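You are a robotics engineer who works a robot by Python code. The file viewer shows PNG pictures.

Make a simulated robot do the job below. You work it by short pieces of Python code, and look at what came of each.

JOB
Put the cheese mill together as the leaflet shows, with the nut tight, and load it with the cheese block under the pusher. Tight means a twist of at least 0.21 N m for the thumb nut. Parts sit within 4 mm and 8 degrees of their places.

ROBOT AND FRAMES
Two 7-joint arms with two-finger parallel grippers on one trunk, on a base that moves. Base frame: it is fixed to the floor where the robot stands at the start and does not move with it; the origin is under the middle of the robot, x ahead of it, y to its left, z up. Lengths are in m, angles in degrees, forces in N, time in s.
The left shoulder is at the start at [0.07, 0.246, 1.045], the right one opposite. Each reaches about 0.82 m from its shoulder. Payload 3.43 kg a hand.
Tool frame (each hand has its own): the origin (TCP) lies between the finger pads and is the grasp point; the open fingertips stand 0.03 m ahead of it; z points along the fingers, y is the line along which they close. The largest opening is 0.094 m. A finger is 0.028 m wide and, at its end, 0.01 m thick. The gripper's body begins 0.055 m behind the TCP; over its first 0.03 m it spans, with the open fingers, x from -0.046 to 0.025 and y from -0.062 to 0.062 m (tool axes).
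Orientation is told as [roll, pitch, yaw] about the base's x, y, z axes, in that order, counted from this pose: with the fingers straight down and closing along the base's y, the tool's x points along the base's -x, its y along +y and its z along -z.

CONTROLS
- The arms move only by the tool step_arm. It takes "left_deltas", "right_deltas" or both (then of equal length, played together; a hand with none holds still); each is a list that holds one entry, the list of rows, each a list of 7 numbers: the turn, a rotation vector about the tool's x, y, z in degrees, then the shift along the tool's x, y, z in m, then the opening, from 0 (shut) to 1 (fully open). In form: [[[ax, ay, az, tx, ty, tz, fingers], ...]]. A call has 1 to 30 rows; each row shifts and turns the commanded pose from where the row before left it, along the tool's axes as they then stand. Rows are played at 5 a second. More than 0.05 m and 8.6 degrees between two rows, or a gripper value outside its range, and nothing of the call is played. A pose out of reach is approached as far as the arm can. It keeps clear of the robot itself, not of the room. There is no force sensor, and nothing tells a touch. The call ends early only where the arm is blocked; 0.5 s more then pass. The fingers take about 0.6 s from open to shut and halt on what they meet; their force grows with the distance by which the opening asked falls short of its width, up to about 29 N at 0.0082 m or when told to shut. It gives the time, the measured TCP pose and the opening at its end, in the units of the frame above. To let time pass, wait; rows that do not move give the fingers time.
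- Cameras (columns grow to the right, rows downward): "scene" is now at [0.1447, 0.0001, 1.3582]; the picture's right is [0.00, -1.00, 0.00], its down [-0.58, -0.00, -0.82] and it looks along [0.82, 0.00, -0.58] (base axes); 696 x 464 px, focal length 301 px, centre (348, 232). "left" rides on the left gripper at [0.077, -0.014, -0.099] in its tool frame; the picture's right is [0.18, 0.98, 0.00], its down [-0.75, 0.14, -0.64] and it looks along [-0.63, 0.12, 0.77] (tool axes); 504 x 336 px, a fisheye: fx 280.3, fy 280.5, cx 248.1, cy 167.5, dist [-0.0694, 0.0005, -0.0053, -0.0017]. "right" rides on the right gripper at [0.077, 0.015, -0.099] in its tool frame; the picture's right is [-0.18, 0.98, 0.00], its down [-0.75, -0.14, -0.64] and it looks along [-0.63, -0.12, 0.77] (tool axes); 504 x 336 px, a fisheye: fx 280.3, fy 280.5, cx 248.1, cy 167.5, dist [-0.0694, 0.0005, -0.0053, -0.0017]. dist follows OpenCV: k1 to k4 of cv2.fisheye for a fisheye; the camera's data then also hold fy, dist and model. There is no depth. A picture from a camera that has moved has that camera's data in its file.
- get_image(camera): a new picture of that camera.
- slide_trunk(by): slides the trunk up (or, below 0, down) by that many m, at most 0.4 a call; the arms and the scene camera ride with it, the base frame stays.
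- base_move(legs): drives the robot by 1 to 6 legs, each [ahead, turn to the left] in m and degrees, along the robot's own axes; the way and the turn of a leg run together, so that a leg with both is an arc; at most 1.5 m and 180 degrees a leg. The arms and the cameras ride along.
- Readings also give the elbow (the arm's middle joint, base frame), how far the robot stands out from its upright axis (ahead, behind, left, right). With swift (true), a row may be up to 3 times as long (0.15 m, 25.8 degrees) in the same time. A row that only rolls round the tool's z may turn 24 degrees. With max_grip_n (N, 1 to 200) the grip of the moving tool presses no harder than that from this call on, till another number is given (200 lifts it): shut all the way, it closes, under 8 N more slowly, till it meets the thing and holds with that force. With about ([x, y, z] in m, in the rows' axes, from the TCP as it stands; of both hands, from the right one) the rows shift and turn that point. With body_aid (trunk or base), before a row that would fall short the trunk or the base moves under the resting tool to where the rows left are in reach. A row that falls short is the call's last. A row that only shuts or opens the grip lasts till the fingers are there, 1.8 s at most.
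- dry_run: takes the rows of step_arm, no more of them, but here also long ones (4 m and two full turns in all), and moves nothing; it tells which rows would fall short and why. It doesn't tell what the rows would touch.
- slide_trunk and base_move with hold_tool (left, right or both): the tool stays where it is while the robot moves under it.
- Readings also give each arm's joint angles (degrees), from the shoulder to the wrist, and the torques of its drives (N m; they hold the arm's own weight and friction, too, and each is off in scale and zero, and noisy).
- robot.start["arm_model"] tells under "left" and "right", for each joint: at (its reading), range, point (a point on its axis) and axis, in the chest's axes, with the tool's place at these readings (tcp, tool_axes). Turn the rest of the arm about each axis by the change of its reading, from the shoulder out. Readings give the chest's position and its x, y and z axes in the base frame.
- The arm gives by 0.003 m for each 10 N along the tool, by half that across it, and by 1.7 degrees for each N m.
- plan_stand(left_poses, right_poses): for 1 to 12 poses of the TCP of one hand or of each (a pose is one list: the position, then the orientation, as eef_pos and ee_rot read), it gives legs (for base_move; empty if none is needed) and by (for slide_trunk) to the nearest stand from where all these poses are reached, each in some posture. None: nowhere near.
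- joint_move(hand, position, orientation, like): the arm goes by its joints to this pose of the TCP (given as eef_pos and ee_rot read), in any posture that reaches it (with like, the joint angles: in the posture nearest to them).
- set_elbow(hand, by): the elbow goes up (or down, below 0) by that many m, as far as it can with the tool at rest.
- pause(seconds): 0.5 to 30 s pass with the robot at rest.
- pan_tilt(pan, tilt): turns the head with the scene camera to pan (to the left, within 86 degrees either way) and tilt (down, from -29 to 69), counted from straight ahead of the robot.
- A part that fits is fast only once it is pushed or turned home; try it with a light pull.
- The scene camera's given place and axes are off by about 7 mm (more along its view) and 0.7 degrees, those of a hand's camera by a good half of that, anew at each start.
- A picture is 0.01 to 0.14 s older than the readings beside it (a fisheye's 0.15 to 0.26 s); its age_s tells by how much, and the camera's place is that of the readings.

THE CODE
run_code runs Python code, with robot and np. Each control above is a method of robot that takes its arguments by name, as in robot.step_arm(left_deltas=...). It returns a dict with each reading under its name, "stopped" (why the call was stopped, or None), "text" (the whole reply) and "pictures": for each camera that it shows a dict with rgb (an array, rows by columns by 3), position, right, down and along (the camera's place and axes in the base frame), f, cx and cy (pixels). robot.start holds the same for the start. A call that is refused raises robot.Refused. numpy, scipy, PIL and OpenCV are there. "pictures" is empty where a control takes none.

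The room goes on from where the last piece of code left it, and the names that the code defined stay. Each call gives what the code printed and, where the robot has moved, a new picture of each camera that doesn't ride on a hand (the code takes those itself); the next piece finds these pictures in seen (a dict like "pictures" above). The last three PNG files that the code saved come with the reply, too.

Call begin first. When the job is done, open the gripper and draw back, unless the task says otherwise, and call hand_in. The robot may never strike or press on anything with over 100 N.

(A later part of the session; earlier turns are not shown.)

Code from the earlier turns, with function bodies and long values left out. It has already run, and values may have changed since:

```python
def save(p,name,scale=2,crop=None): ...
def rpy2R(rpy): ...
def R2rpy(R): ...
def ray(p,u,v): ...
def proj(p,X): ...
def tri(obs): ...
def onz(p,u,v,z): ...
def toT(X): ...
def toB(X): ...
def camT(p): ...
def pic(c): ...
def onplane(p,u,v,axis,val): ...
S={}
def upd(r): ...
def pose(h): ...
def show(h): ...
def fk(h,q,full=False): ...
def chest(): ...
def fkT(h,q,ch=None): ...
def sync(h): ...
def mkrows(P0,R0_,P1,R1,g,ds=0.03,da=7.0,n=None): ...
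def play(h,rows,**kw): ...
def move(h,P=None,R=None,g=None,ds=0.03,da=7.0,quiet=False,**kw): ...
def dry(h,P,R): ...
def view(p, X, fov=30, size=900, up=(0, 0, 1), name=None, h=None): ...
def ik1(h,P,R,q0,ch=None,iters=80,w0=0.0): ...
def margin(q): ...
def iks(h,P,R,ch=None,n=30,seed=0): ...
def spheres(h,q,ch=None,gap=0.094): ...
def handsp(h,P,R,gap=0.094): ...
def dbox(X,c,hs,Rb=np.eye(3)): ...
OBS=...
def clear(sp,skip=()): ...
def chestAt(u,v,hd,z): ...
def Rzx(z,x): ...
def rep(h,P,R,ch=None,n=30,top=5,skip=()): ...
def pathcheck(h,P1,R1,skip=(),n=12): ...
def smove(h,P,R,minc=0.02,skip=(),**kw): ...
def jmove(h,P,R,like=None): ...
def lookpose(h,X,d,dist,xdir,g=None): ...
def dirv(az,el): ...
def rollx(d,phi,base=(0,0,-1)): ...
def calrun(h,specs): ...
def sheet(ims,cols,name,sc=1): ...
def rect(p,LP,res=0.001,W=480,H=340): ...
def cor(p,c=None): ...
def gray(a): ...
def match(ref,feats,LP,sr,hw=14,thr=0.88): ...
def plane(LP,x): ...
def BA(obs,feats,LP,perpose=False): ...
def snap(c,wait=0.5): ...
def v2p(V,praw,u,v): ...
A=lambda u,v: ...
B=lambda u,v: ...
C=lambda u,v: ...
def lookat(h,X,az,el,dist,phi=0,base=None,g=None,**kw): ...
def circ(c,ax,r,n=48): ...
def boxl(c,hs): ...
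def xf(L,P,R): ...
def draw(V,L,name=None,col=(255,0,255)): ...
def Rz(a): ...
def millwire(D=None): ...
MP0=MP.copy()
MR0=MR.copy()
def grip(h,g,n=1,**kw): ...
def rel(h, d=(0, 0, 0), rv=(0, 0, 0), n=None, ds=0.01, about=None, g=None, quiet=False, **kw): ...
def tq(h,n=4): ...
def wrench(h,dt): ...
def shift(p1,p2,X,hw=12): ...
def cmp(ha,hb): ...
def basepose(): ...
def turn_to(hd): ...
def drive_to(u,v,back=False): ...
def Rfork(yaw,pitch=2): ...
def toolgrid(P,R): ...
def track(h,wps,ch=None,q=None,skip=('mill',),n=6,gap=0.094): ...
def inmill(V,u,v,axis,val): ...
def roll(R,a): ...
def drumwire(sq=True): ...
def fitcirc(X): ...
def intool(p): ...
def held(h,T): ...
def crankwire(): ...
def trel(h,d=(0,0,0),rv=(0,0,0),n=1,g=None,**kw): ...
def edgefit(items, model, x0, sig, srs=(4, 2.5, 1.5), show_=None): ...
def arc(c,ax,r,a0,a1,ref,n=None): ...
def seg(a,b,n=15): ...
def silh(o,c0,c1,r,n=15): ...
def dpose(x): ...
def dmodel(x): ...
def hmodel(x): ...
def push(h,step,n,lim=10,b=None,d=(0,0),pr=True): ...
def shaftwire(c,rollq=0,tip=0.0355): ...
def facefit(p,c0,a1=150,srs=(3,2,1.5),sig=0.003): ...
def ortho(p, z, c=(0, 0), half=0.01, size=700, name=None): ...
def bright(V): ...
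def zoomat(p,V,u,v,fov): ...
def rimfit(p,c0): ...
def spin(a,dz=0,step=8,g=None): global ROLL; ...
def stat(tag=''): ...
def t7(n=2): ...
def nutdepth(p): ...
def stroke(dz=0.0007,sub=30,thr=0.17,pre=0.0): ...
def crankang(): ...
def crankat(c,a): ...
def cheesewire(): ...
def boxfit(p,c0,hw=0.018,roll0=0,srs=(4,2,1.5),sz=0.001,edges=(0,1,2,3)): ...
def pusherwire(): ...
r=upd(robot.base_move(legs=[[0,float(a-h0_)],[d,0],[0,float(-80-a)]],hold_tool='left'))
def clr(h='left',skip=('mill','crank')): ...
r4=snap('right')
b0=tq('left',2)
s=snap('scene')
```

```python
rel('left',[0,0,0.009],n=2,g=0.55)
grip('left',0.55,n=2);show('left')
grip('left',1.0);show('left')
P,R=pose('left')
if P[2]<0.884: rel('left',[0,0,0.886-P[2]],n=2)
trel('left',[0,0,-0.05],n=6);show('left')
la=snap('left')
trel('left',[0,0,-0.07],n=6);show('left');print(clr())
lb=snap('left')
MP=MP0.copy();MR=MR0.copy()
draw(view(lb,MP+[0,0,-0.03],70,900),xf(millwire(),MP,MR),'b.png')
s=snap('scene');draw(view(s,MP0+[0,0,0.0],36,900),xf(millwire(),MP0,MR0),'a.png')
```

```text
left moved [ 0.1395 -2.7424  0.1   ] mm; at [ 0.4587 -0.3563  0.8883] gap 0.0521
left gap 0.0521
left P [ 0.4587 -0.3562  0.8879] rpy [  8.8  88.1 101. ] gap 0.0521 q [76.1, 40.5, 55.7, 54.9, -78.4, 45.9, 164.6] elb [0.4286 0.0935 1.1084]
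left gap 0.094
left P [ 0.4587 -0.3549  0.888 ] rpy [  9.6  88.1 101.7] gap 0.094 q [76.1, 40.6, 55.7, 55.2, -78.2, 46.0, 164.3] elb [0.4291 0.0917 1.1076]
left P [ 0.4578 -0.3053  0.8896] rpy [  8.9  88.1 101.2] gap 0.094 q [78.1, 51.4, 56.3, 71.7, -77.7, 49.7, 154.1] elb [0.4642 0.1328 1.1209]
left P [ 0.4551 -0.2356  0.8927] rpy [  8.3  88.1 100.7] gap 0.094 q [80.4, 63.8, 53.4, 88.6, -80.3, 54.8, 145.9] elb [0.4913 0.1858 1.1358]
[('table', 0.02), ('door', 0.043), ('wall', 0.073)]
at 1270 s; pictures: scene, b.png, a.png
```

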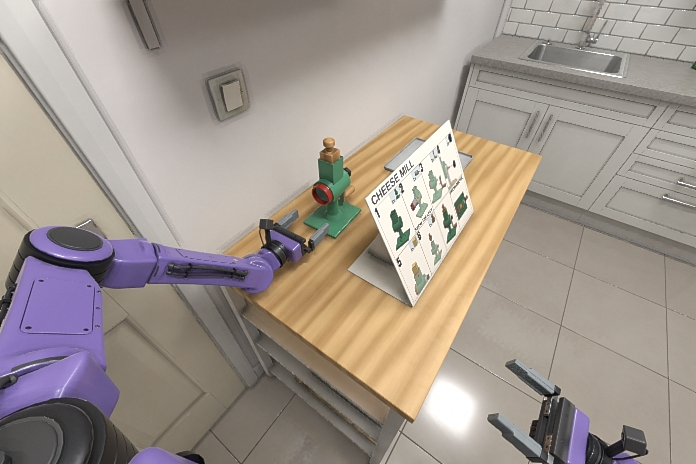

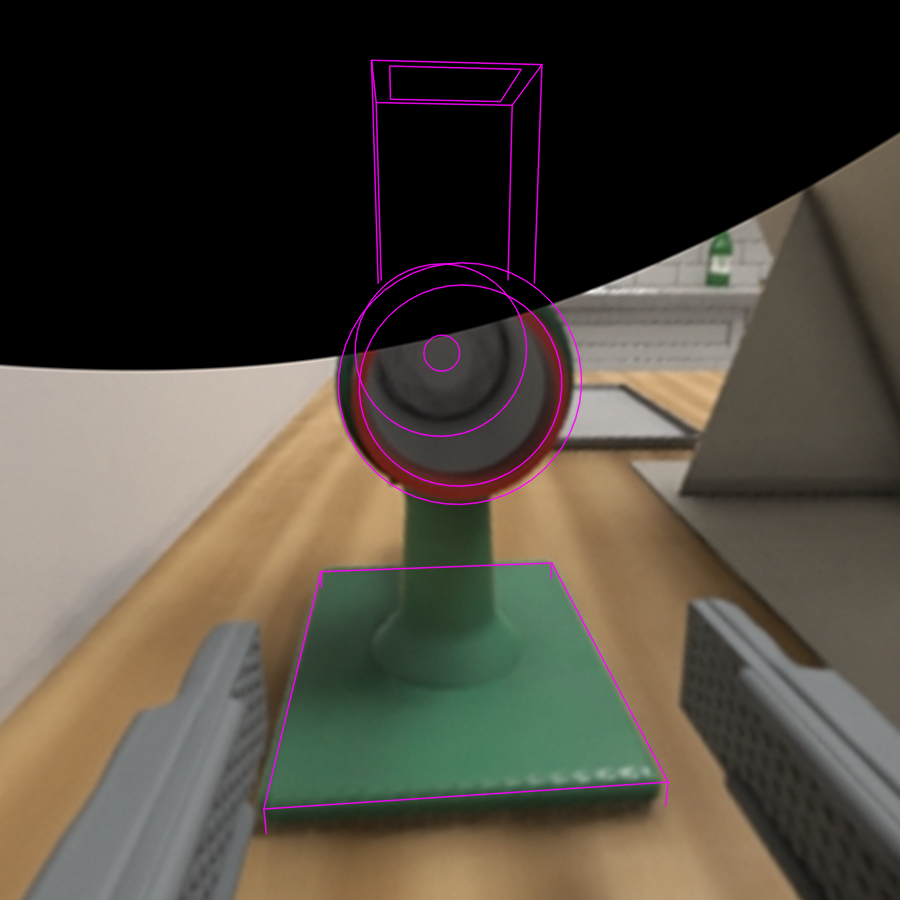

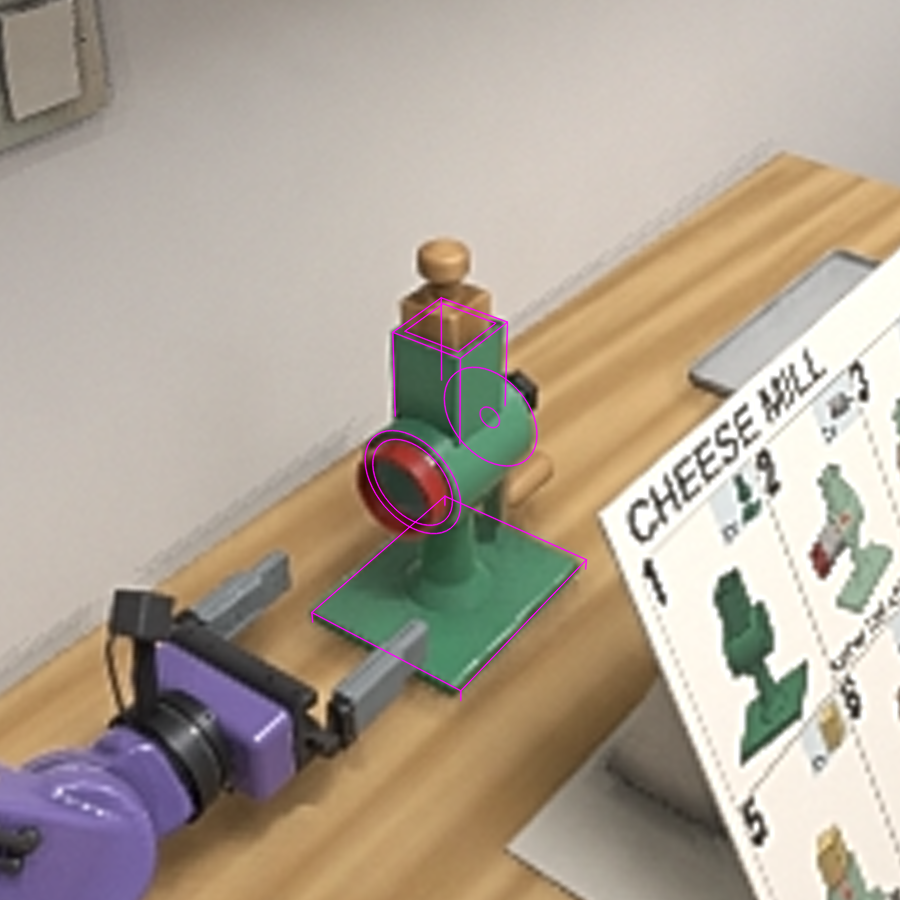

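```python
OBS['mill']=(MP+np.array([0,0,0.0167]),np.array([0.04,0.056,0.145]),MR)
OBS['crank']=(MP+MR@np.array([0,-0.082,-0.04]),np.array([0.015,0.04,0.055]),MR)
smove('left',[0.44,-0.20,0.96],Rfork(2.4),minc=0.015,ds=0.02)
smove('left',[0.42,-0.20,1.10],Rfork(2.4,15),minc=0.02,ds=0.02)
lc=snap('left');view(lc,MP+[0,0,0.02],60,900,name='a.png')
for P_,pt in[([0.42,-0.37,1.17],25),([0.40,-0.40,1.17],30),([0.38,-0.42,1.16],35)]:
    print(P_,pt,pathcheck('left',np.array(P_),Rfork(2.4,pt),()),pose('left')[0])
```

```text
path {'leaf': 0.15, 'table': 0.026, 'wall': 0.055, 'shelf': 0.226, 'mill': 0.048, 'door': 0.042, 'strut': 0.106, 'crank': 0.15} margin 27 [ 89.  78.  55. 107. -73.  47. 135.]
left at [ 0.4386 -0.2019  0.9609] err [-0.0014 -0.0019  0.0009] [-0.1 -0.4 -0. ] gap 0.094 q [89.9, 78.0, 53.6, 107.2, -72.9, 47.2, 134.0]
path {'leaf': 0.083, 'table': 0.103, 'wall': 0.052, 'shelf': 0.128, 'mill': 0.078, 'door': 0.05, 'strut': 0.101, 'crank': 0.178} margin 22 [113.  89.  61. 122.  14.  31.  62.]
left at [ 0.4222 -0.1976  1.0986] err [ 0.0022  0.0024 -0.0014] [-0.   0.3  0.2] gap 0.094 q [113.3, 89.9, 61.3, 121.9, 14.3, 30.6, 62.0]
path {'leaf': 0.083, 'table': 0.258, 'wall': 0.052, 'shelf': 0.042, 'mill': 0.01, 'door': 0.085, 'strut': 0.109, 'crank': 0.183} margin 25 [118.  50.  60.  77.  69.  29.  29.]
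[0.42, -0.37, 1.17] 25 0.01 [ 0.422  -0.1975  1.0988]
path {'leaf': 0.078, 'table': 0.259, 'wall': 0.052, 'shelf': 0.034, 'mill': 0.007, 'door': 0.087, 'strut': 0.104, 'crank': 0.175} margin 25 [115.  41.  63.  66.  79.  35.  17.]
[0.4, -0.4, 1.17] 30 0.007 [ 0.422  -0.1975  1.0988]
path {'leaf': 0.065, 'table': 0.259, 'wall': 0.052, 'shelf': 0.031, 'mill': -0.002, 'door': 0.088, 'strut': 0.097, 'crank': 0.164} margin 26 [111.  34.  65.  57.  85.  42.   9.]
[0.38, -0.42, 1.16] 35 -0.002 [ 0.422  -0.1975  1.0988]
at 1274 s; pictures: scene, a.png
```

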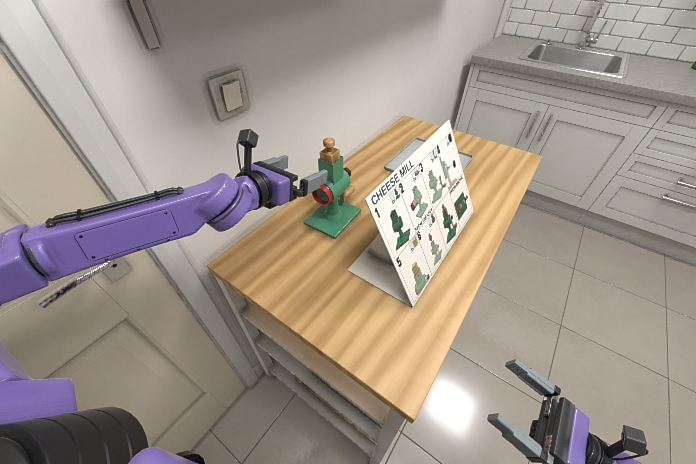

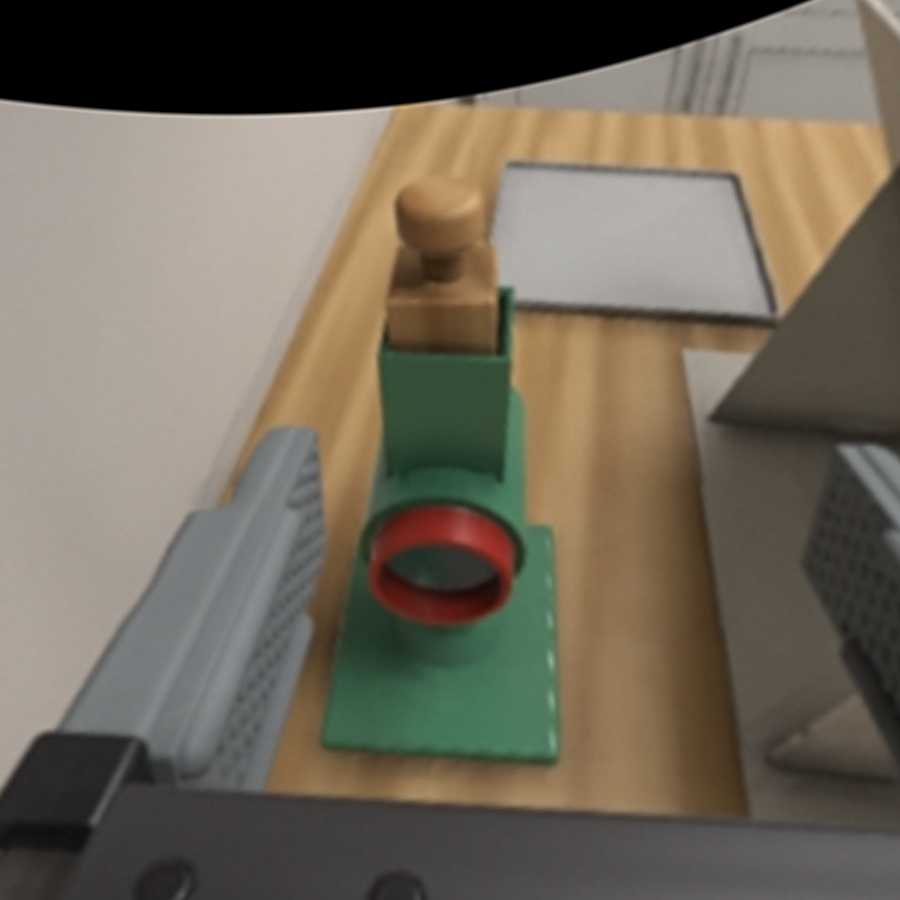

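```python
V=view(lc,MP+[0,0.03,0.0],28,900)
t=np.linspace(0,2*np.pi,90)
def circ(r,y): return np.c_[r*np.cos(t),np.full_like(t,y),r*np.sin(t)]
print([np.round([np.abs(L[:,0]).max(),L[:,1].mean()],4) for L in millwire() if len(L)>20])
draw(V,xf(millwire()+[circ(0.027,0.054)],MP+[0.001,0,0],MR),'a.png')
show('left');show('right')
r=upd(robot.base_move(legs=[[-0.28,0]]));print(r['stopped'],basepose());show('left');print(clr())
```

```text
Traceback (most recent call last):
  File "code142", line 4, in <module>
    print([np.round([np.abs(L[:,0]).max(),L[:,1].mean()],4) for L in millwire() if len(L)>20])
                                                                     ~~~~~~~~^^
  File "code28", line 24, in millwire
    L=[circ([0,D['yR'],0],y,D['Ro']),circ([0,D['yR'],0],y,D['rh']),circ([0,D['yL'],0],y,D['Ro']),circ([0,D['yL'],0],y,D['Ri'])]
       ~~~~^^^^^^^^^^^^^^^^^^^^^^^^^
TypeError: circ() takes 2 positional arguments but 3 were given
at 1274 s; pictures: none, as the robot has not moved
```

```python
def circ(c,ax,r,n=90):
    ax=np.array(ax,float);a=np.cross(ax,[0,0,1.]);a/=np.linalg.norm(a);b=np.cross(ax,a);t=np.linspace(0,2*np.pi,n)
    return np.array(c,float)+r*(np.cos(t)[:,None]*a+np.sin(t)[:,None]*b)
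V=view(lc,MP+[0,0.03,0.0],28,900)
print([np.round([np.abs(L[:,0]).max(),L[:,1].mean()],4) for L in millwire() if len(L)>20])
draw(V,xf(millwire()+[circ([0,0.054,0],[0,1,0],0.028)],MP+[0.001,0,0],MR),'a.png')
show('left');show('right')
r=upd(robot.base_move(legs=[[-0.28,0]]));print(r['stopped'],basepose());show('left');print(clr())
```

```text
[array([ 0.036 , -0.0435]), array([ 0.0075, -0.0435]), array([0.036, 0.04 ]), array([0.03, 0.04])]
left P [ 0.422  -0.1975  1.0988] rpy [ 1.2 75.  93.8] gap 0.094 q [113.3, 89.8, 61.3, 121.9, 14.2, 30.6, 62.0] elb [0.5126 0.3056 1.1785]
right P [-0.1151 -0.1049  0.9099] rpy [-175.2   73.6    3.2] gap 0.0937 q [70.4, 62.3, 55.3, 101.3, 60.3, -79.5, 41.7] elb [-0.48    0.021   1.1113]
None (np.float64(-0.08105070881778688), np.float64(0.5913282697454387), -80.2)
left P [0.3739 0.0768 1.1008] rpy [ 1.3 75.  93.7] gap 0.094 q [113.3, 89.8, 61.2, 121.9, 14.1, 30.7, 62.1] elb [0.4664 0.5783 1.1775]
[('wall', 0.099), ('door', 0.148), ('shelf', 0.195)]
at 1276 s; pictures: scene, a.png
```

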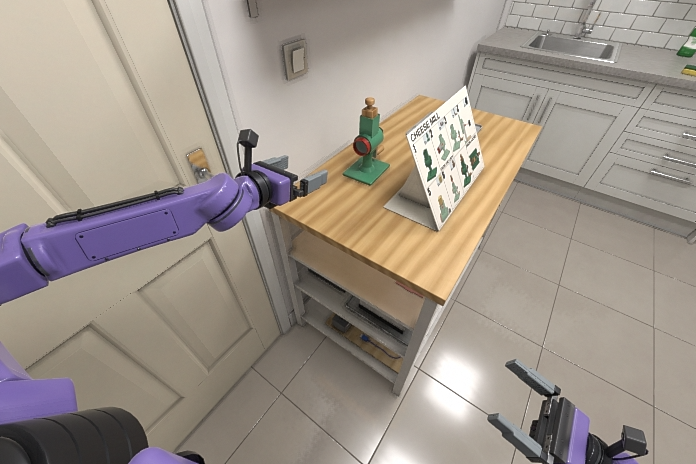

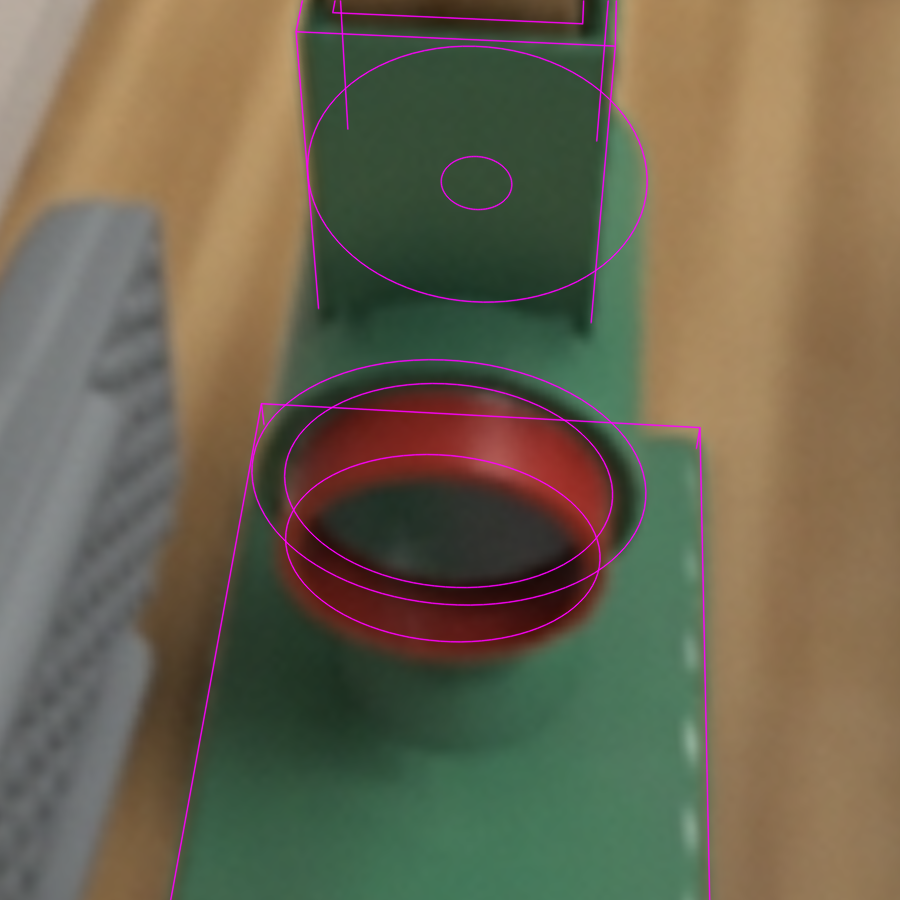

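```python
cr=[np.array([[0,-0.052,0],[0,-0.052,-0.080],[0,-0.115,-0.080]]),np.array([[0,-0.044,0],[0,-0.080,0]])]
A=view(s,MP+[0,-0.03,-0.01],22,700);draw(A,xf(cr,MP+[0.001,0.002,0],MR),'a.png')
upd(robot.pause(seconds=2));s2=snap('scene')
c_,h_,R_=OBS['leaf']
Lf=[np.array([c_+R_@np.array([0,a*h_[1],b*h_[2]]) for a,b in[(1,1),(1,-1),(-1,-1),(-1,1),(1,1)]])]
draw(view(s2,[0.3,-0.38,0.93],42,1000),Lf,'b.png');show('left');show('right')
```

```text
left P [0.3728 0.075  1.0985] rpy [ 1.3 75.1 93.8] gap 0.094 q [113.3, 89.8, 61.2, 121.9, 14.1, 30.7, 62.1] elb [0.4655 0.5786 1.1788]
right P [-0.1623  0.169   0.9098] rpy [-175.2   73.6    3.2] gap 0.0937 q [70.4, 62.3, 55.3, 101.3, 60.3, -79.5, 41.7] elb [-0.5248  0.2942  1.1095]
at 1279 s; pictures: scene, a.png, b.png
```

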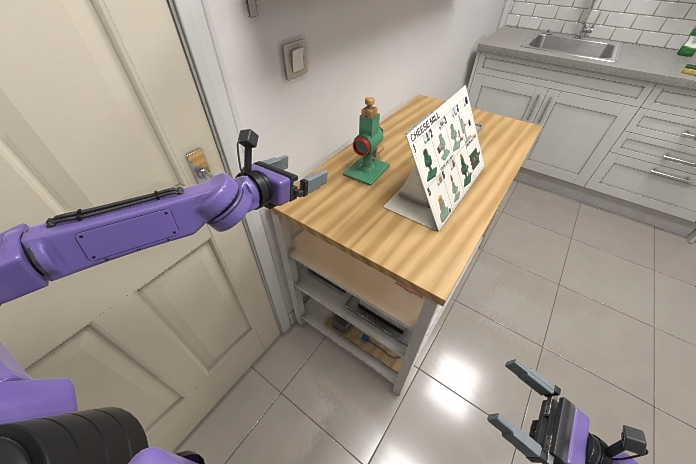

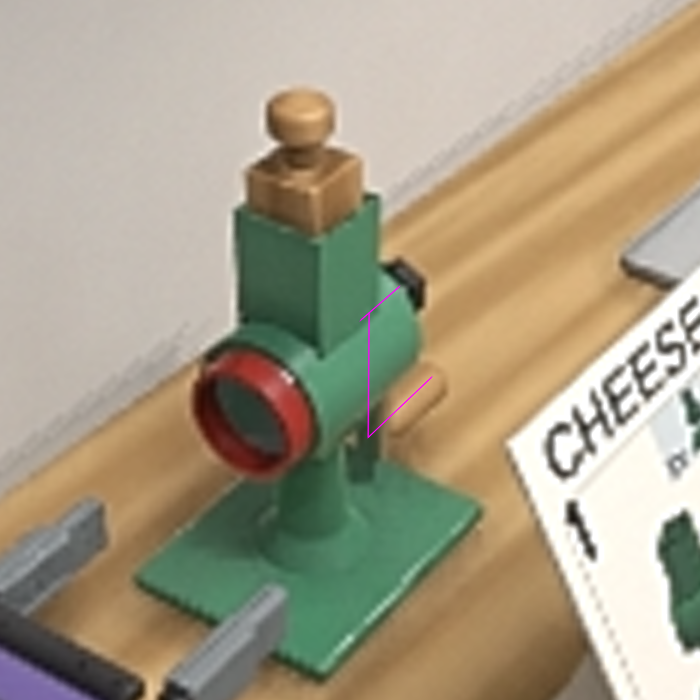

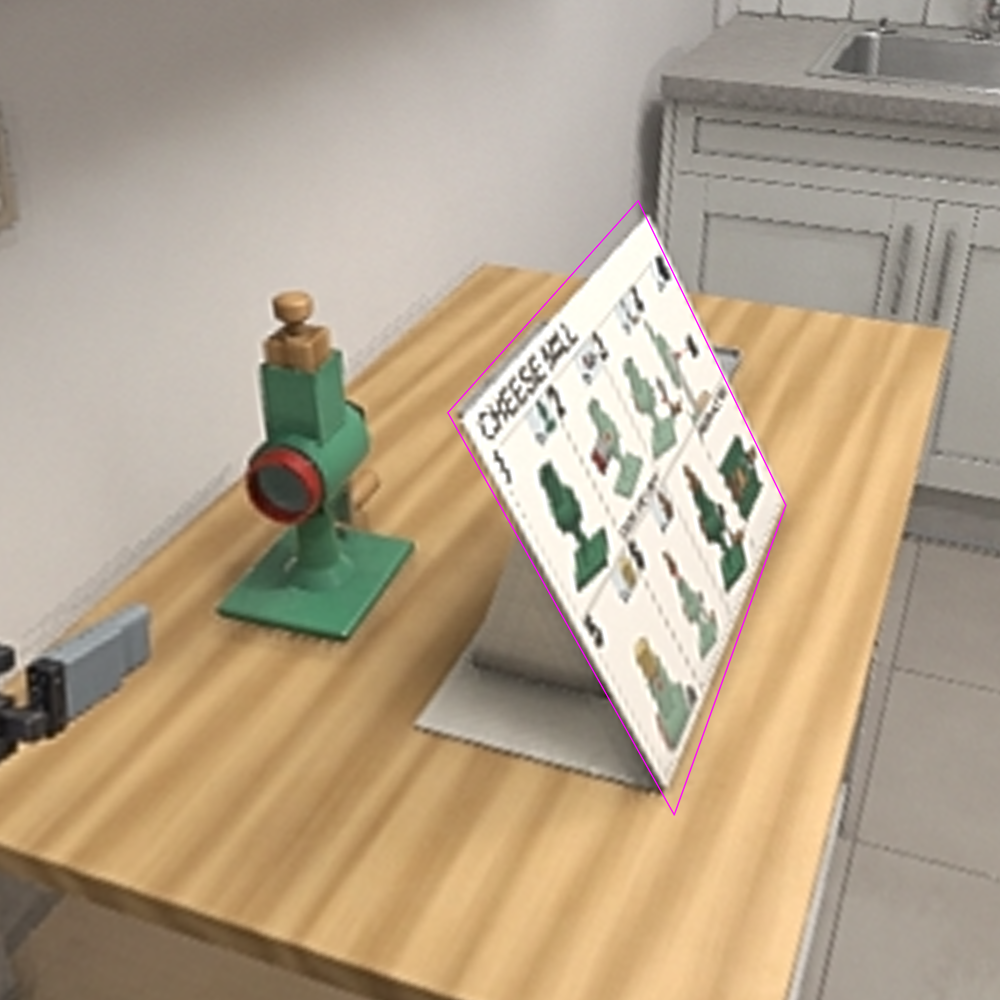

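Request:
hand_in()

```text
Handed in.
```

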